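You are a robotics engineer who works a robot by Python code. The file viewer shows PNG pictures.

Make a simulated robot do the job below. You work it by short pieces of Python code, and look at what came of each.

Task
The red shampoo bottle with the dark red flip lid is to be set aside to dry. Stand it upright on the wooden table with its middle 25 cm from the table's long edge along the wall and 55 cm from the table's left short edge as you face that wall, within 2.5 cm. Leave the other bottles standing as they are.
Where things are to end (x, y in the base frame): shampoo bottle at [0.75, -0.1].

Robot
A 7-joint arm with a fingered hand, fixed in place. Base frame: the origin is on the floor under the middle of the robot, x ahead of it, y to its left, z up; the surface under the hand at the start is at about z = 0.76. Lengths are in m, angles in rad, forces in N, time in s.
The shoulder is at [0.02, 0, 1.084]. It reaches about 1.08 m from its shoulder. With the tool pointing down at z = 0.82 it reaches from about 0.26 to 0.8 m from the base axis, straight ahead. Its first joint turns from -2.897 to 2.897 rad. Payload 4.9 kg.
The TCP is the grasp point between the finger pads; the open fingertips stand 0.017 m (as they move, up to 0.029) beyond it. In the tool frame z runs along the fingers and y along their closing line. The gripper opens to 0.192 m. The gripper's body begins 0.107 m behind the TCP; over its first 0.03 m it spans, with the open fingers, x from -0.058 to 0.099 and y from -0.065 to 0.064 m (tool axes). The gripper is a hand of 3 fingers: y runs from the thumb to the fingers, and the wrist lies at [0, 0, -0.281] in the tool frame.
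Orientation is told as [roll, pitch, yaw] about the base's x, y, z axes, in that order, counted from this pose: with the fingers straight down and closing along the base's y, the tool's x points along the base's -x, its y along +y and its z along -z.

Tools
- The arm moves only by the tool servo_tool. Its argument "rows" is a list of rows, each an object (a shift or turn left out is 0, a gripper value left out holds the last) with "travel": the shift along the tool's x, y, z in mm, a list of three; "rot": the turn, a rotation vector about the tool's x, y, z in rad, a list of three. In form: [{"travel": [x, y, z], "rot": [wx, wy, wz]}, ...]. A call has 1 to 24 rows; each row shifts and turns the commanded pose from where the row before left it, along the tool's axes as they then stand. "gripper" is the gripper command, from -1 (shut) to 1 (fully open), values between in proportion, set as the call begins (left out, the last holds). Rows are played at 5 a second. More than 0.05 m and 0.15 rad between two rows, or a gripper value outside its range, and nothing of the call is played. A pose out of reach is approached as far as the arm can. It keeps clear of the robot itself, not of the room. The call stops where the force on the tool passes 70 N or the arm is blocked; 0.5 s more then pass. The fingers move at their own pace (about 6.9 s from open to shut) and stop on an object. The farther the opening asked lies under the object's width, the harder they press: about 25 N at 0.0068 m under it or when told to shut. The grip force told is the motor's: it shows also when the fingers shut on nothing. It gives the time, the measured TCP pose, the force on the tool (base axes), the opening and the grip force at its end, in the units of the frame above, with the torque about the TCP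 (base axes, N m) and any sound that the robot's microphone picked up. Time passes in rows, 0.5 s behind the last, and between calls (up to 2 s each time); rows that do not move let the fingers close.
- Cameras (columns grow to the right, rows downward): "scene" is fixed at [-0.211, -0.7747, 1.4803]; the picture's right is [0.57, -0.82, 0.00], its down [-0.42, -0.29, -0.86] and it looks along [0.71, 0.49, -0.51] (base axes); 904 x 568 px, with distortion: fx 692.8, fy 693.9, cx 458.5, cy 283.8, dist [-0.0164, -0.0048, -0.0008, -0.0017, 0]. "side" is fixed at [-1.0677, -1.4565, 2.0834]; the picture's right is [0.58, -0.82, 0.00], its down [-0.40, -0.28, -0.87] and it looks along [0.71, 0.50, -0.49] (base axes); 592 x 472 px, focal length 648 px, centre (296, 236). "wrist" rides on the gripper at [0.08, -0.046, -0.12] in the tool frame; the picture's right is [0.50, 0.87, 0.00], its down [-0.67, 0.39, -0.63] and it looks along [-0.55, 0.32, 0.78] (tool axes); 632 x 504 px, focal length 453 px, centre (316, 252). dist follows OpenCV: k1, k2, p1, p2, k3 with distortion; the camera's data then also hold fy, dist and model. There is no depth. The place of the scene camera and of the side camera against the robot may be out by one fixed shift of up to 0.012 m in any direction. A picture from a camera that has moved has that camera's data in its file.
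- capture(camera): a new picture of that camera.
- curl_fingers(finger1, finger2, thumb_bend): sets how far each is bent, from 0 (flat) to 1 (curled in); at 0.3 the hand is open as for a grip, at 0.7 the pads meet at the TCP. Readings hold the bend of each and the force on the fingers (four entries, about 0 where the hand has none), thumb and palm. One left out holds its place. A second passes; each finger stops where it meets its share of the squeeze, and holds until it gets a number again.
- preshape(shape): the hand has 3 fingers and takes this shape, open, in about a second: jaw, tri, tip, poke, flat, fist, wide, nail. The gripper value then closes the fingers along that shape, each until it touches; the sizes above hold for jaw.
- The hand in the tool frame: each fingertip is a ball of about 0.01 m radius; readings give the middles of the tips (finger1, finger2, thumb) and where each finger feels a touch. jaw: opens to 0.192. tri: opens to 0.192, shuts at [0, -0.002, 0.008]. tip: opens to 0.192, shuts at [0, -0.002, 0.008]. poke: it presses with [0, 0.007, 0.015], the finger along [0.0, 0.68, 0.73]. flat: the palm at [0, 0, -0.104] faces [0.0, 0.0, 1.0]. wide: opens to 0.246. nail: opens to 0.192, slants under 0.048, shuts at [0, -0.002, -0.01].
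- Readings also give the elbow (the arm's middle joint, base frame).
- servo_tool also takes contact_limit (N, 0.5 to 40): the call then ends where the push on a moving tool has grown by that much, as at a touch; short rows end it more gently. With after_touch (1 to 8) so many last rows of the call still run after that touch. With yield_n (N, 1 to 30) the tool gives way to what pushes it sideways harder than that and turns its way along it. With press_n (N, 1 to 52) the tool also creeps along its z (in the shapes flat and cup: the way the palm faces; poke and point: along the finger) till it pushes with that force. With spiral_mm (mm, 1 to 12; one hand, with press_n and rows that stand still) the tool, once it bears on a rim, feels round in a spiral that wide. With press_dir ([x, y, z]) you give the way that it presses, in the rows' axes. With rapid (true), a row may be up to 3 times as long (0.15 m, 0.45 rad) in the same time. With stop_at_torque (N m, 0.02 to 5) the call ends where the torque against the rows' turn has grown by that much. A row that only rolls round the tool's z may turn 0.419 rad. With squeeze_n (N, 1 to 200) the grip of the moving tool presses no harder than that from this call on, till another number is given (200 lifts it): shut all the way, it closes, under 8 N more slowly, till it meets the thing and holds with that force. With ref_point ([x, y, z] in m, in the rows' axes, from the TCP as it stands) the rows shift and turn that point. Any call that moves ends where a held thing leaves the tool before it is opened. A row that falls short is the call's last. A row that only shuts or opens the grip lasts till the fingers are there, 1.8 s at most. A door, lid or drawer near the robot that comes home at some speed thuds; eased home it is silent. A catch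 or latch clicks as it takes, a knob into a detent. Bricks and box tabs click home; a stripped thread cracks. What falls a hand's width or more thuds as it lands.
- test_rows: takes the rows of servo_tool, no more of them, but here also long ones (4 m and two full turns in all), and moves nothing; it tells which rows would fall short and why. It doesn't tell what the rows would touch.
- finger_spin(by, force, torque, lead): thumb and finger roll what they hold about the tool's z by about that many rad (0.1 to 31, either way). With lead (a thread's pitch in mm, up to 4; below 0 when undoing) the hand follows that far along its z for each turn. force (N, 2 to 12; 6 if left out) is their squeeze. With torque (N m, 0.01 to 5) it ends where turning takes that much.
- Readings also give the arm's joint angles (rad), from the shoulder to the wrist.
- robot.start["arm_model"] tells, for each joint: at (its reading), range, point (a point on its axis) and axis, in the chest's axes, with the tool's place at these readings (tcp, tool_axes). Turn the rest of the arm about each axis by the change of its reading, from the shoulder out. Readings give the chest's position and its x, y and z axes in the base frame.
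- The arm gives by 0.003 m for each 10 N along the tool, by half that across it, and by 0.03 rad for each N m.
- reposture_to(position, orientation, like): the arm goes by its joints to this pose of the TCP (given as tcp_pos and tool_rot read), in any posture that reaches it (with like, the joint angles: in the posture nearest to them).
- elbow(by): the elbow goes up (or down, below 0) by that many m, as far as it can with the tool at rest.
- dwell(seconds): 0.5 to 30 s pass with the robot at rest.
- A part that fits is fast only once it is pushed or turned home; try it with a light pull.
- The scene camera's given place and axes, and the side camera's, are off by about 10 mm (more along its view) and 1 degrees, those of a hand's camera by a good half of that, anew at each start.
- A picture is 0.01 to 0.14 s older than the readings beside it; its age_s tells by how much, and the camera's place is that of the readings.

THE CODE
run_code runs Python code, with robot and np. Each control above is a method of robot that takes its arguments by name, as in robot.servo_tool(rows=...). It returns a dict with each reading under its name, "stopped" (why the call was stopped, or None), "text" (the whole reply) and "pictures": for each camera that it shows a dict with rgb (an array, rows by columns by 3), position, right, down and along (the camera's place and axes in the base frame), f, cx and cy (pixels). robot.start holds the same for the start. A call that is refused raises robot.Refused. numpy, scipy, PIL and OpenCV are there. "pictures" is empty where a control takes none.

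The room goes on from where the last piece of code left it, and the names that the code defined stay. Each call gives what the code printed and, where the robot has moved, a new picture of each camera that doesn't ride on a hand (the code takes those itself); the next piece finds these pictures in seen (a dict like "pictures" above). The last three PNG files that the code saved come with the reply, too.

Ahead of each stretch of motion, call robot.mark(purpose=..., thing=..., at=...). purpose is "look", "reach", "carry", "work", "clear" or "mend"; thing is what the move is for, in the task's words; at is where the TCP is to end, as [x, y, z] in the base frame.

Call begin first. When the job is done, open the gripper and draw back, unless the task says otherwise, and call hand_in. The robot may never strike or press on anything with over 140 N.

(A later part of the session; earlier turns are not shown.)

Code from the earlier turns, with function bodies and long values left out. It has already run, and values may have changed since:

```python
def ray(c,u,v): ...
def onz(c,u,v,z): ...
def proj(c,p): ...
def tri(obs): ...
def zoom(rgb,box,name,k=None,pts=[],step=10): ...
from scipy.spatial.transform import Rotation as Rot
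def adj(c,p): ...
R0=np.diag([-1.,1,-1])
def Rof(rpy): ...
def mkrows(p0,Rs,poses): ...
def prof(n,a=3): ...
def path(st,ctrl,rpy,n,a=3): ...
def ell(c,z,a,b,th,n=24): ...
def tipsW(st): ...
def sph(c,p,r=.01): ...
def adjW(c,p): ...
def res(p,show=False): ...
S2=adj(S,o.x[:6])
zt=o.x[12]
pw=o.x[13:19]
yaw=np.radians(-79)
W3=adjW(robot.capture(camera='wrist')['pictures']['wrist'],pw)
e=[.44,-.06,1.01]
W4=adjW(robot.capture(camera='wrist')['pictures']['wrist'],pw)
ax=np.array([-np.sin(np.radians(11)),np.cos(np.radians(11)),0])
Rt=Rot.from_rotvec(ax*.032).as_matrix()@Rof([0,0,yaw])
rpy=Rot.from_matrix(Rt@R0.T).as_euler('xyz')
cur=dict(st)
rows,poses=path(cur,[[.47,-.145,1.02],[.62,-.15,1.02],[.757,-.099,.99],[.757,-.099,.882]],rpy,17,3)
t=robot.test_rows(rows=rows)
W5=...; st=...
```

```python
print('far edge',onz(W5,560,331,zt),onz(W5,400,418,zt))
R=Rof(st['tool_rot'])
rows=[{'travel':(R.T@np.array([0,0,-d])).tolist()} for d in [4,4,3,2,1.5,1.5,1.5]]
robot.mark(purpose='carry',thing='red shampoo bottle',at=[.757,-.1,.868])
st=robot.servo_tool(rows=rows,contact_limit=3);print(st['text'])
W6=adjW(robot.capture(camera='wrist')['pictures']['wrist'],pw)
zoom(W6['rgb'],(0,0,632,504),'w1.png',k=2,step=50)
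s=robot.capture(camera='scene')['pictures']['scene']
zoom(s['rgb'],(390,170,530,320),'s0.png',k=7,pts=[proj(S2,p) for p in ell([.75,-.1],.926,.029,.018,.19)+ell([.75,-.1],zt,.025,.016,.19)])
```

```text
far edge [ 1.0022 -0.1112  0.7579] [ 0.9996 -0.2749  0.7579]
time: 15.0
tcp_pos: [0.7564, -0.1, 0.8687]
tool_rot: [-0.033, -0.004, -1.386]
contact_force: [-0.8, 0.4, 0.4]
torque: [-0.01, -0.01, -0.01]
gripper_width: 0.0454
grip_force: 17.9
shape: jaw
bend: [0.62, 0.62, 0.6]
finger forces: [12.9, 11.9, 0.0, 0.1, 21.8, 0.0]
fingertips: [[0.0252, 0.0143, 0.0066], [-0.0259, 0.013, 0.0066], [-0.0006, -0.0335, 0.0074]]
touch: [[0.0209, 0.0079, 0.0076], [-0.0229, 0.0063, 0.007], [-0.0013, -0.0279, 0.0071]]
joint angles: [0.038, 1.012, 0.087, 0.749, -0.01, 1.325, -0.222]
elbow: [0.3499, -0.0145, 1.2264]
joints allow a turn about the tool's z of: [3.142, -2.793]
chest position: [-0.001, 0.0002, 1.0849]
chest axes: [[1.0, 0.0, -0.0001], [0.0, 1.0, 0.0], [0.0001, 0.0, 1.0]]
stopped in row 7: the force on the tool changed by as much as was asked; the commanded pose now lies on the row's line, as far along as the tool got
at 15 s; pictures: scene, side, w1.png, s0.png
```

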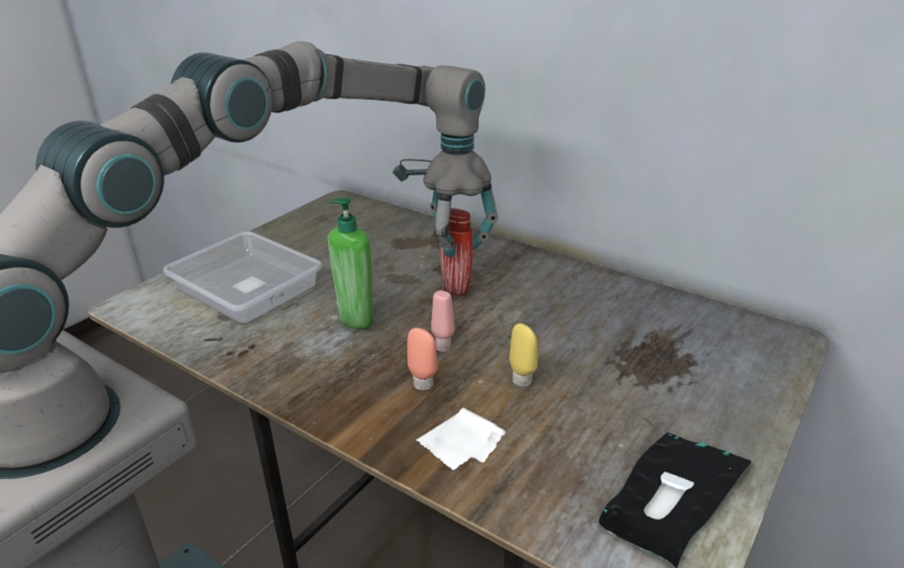

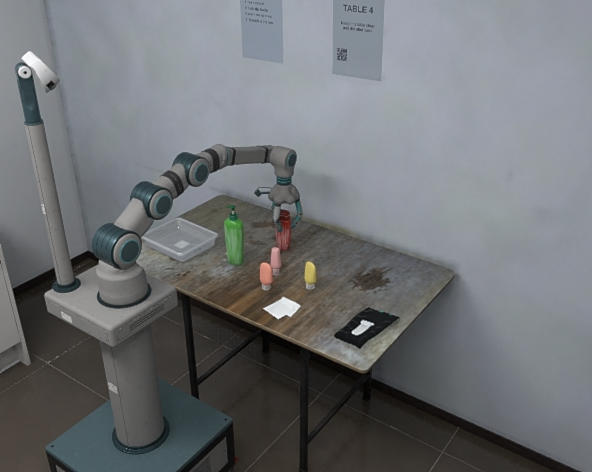

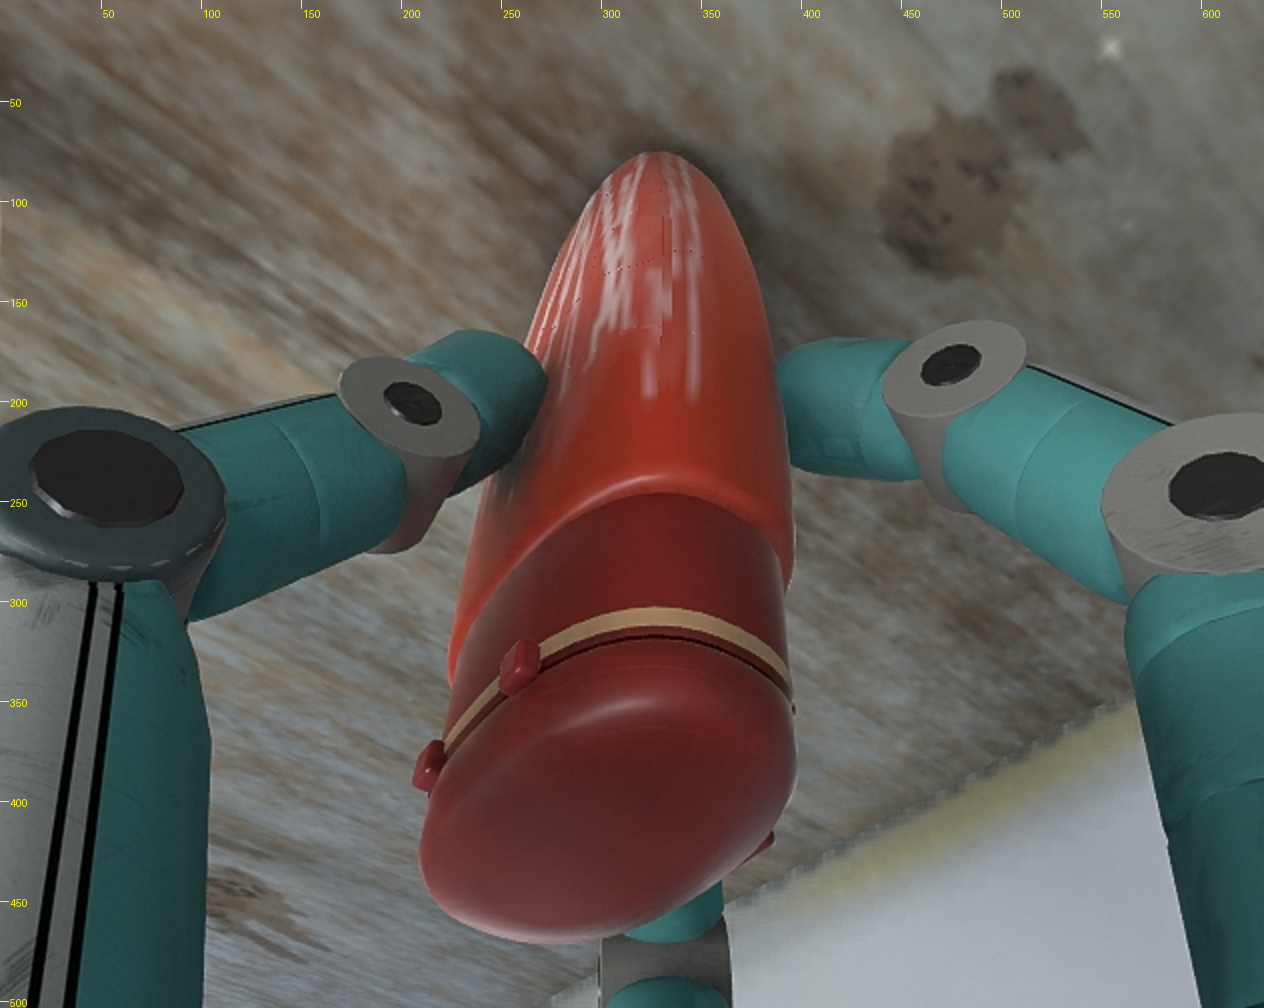

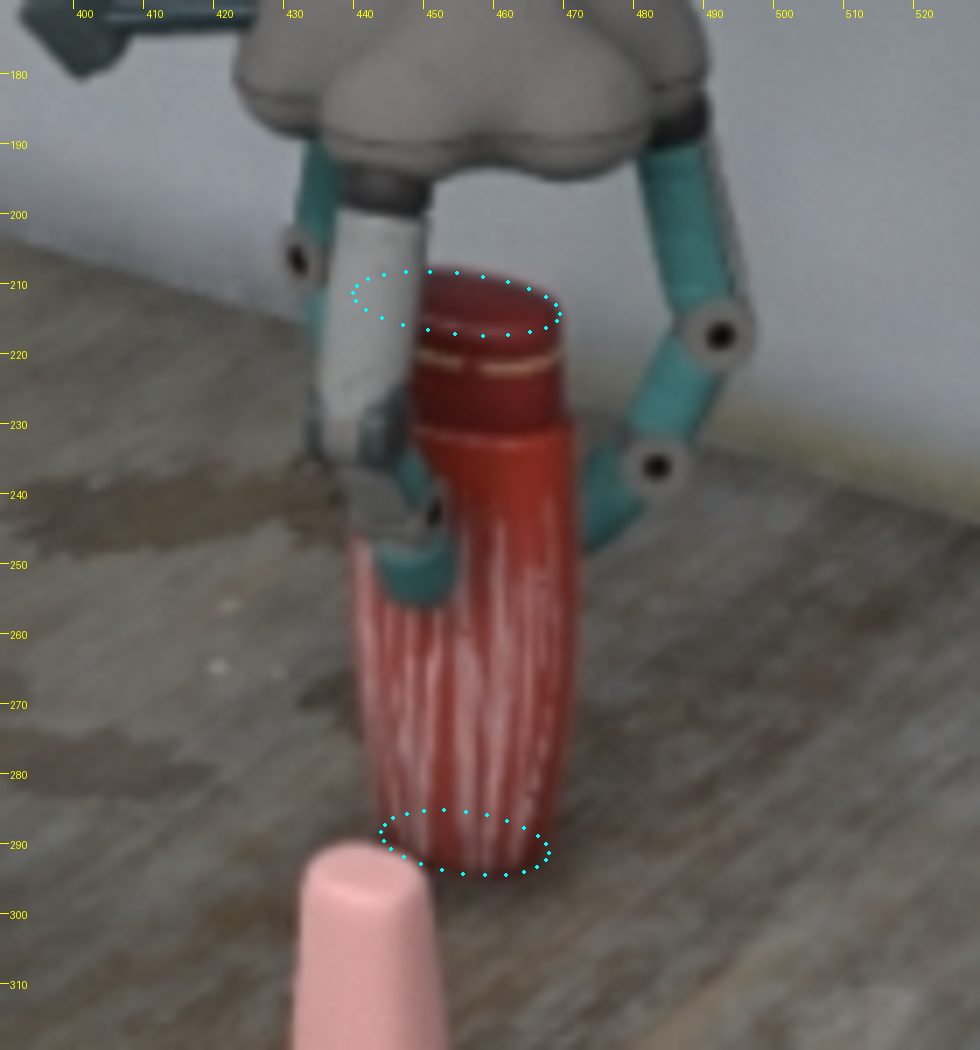

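```python
e=[.735,-.1,1.04]
rows,poses=path(st,[[.753,-.1,.99],e],[0,0,yaw],8,2.5)
t=robot.test_rows(rows=rows);print(t['text'])
robot.mark(purpose='clear',thing='red shampoo bottle',at=e)
st=robot.servo_tool(rows=[{'travel':[0,0,0]}]*4,gripper=-0.15);print(st['gripper_width'],st['finger forces'],st['fingertips'])
if st['gripper_width']>.068 and max(st['finger forces'])<.6 and 'every row is in reach' in t['text']:
    st=robot.servo_tool(rows=rows,gripper=1);print(st['text'])
W7=adjW(robot.capture(camera='wrist')['pictures']['wrist'],pw)
zoom(W7['rgb'],(0,0,632,504),'w1.png',k=2,step=50,pts=[proj(W7,p) for p in ell([.75,-.1],.926,.029,.018,.19)])
s=robot.capture(camera='scene')['pictures']['scene']
zoom(s['rgb'],(390,170,530,320),'s0.png',k=7,pts=[proj(S2,p) for p in ell([.75,-.1],.926,.029,.018,.19)+ell([.75,-.1],zt,.025,.016,.19)])
```

```text
every row is in reach
fingertips at the last pose, as now bent (base frame): [[0.744, -0.074, 1.033], [0.753, -0.124, 1.033], [0.702, -0.108, 1.032]]
0.081 [0.1, 0.0, 0.0, 0.0, 0.0, 0.1] [[0.043, 0.025, 0.0081], [-0.043, 0.0251, 0.0075], [0.0, -0.0508, 0.0081]]
time: 18.9
tcp_pos: [0.735, -0.101, 1.0411]
tool_rot: [0.001, 0.003, -1.377]
contact_force: [-0.4, -0.4, -0.9]
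torque: [-0.01, 0.03, -0.01]
gripper_width: 0.1919
grip_force: 0.1
shape: jaw
bend: [0.3, 0.3, 0.3]
finger forces: [0.0, 0.0, 0.1, 0.1, 0.0, 0.1]
fingertips: [[0.0911, 0.0533, 0.0087], [-0.091, 0.0535, 0.0082], [-0.0005, -0.1051, 0.0086]]
joint angles: [0.047, 0.836, 0.009, 0.756, 0.005, 1.539, -0.241]
elbow: [0.3158, -0.0143, 1.2957]
joints allow a turn about the tool's z of: [3.142, -2.618]
chest position: [-0.001, 0.0002, 1.0849]
chest axes: [[1.0, 0.0, -0.0001], [0.0, 1.0, 0.0], [0.0001, 0.0, 1.0]]
at 19 s; pictures: scene, side, w1.png, s0.png
```

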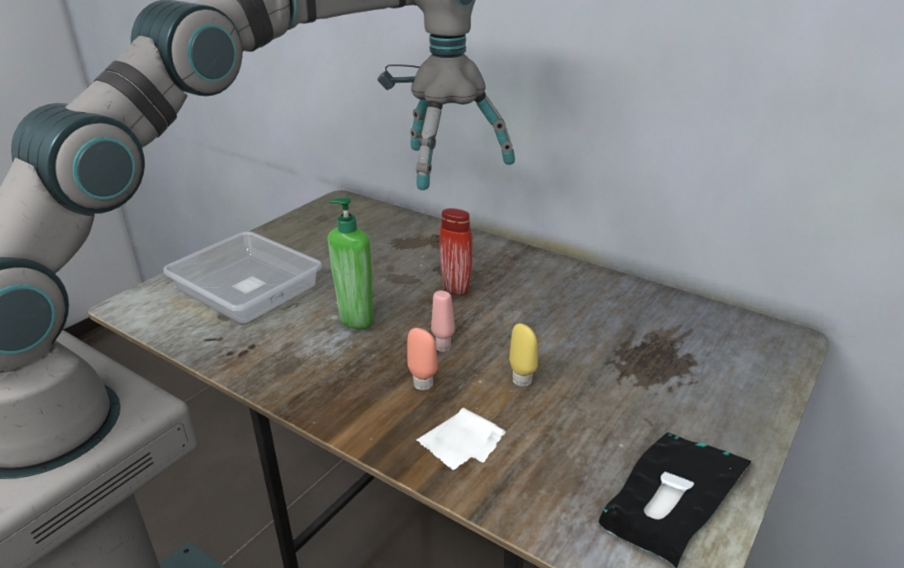

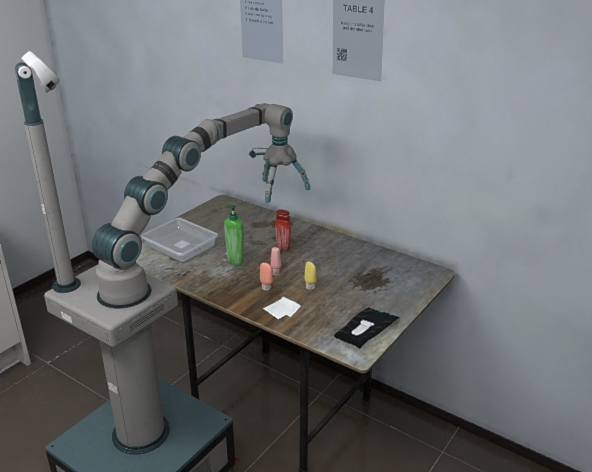

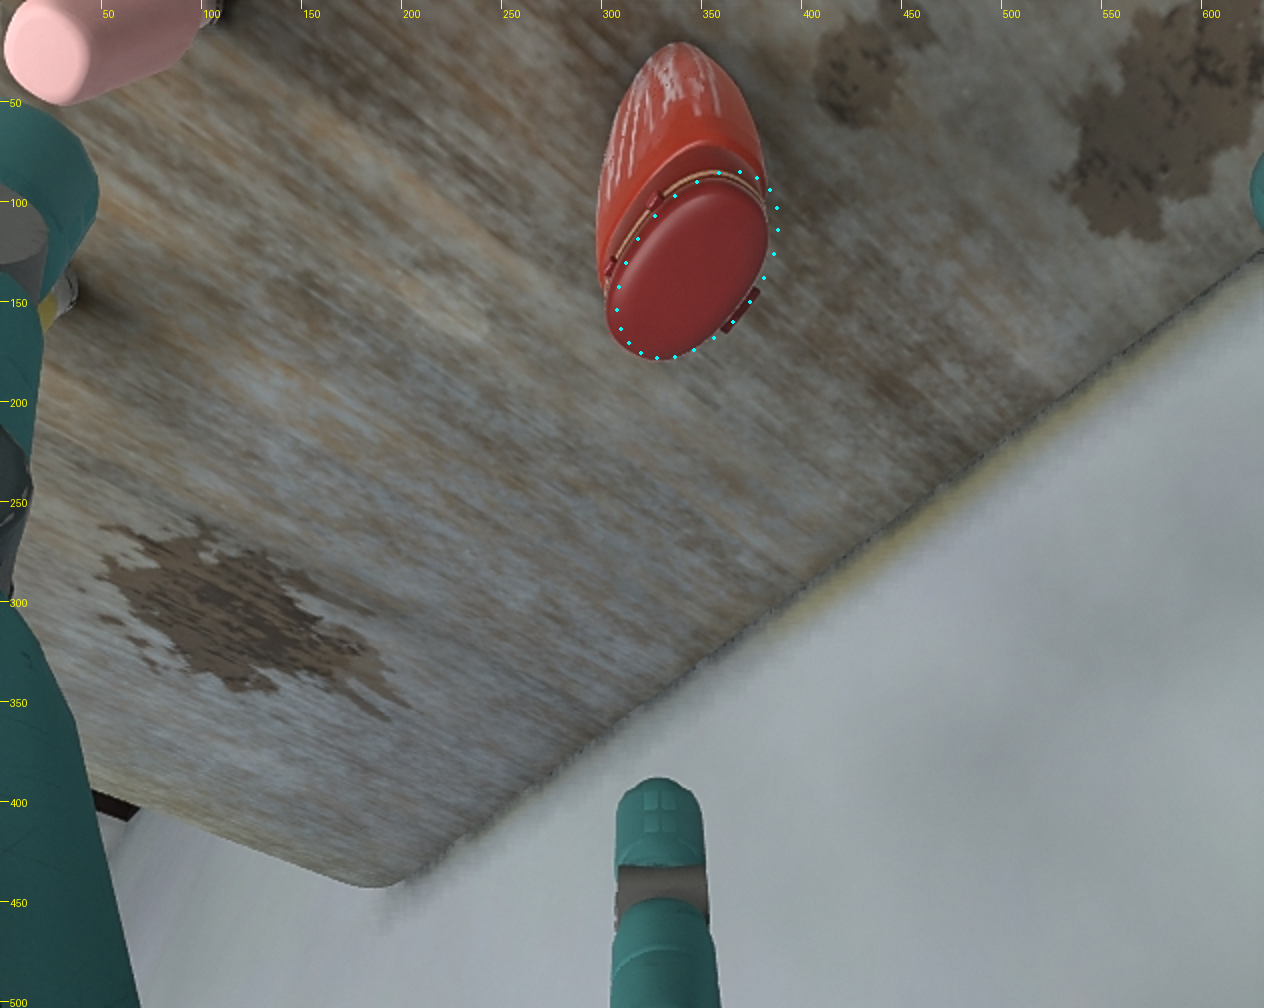

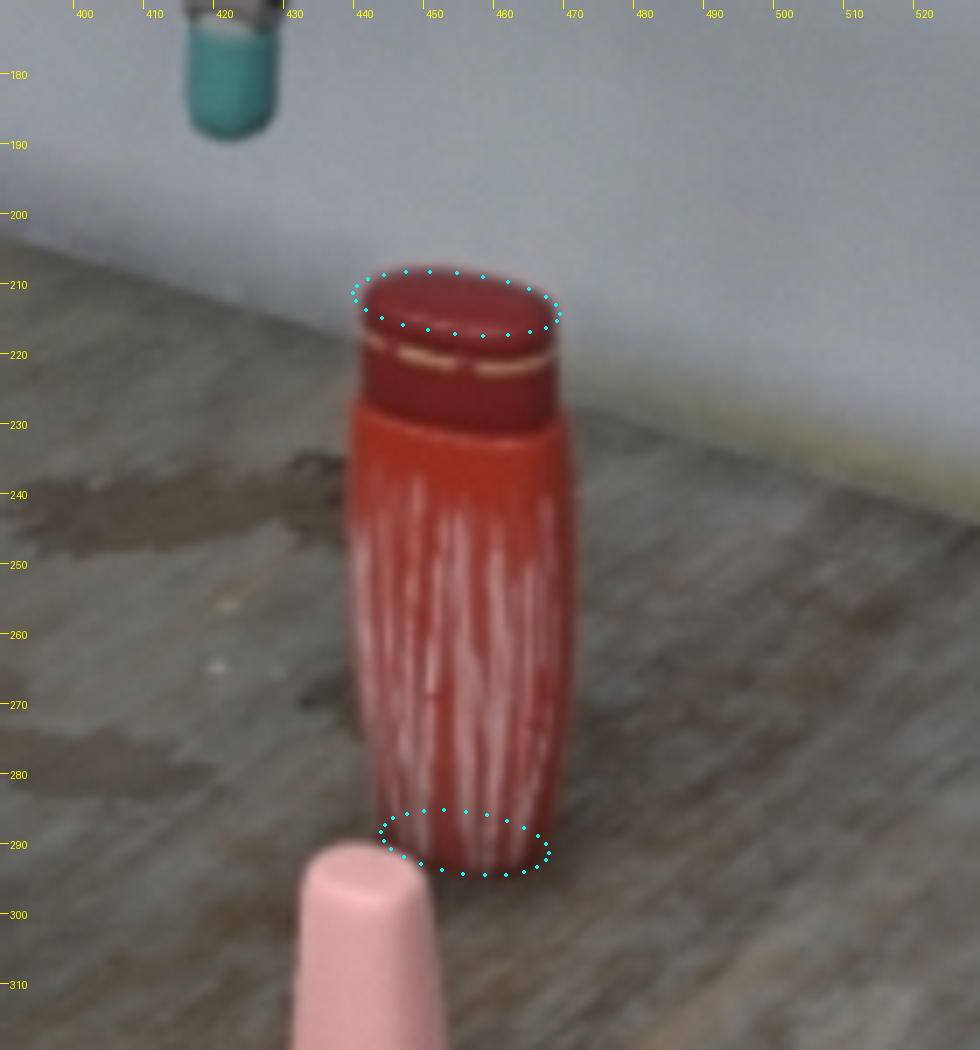

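Request:
hand_in()

```text
Handed in.
```

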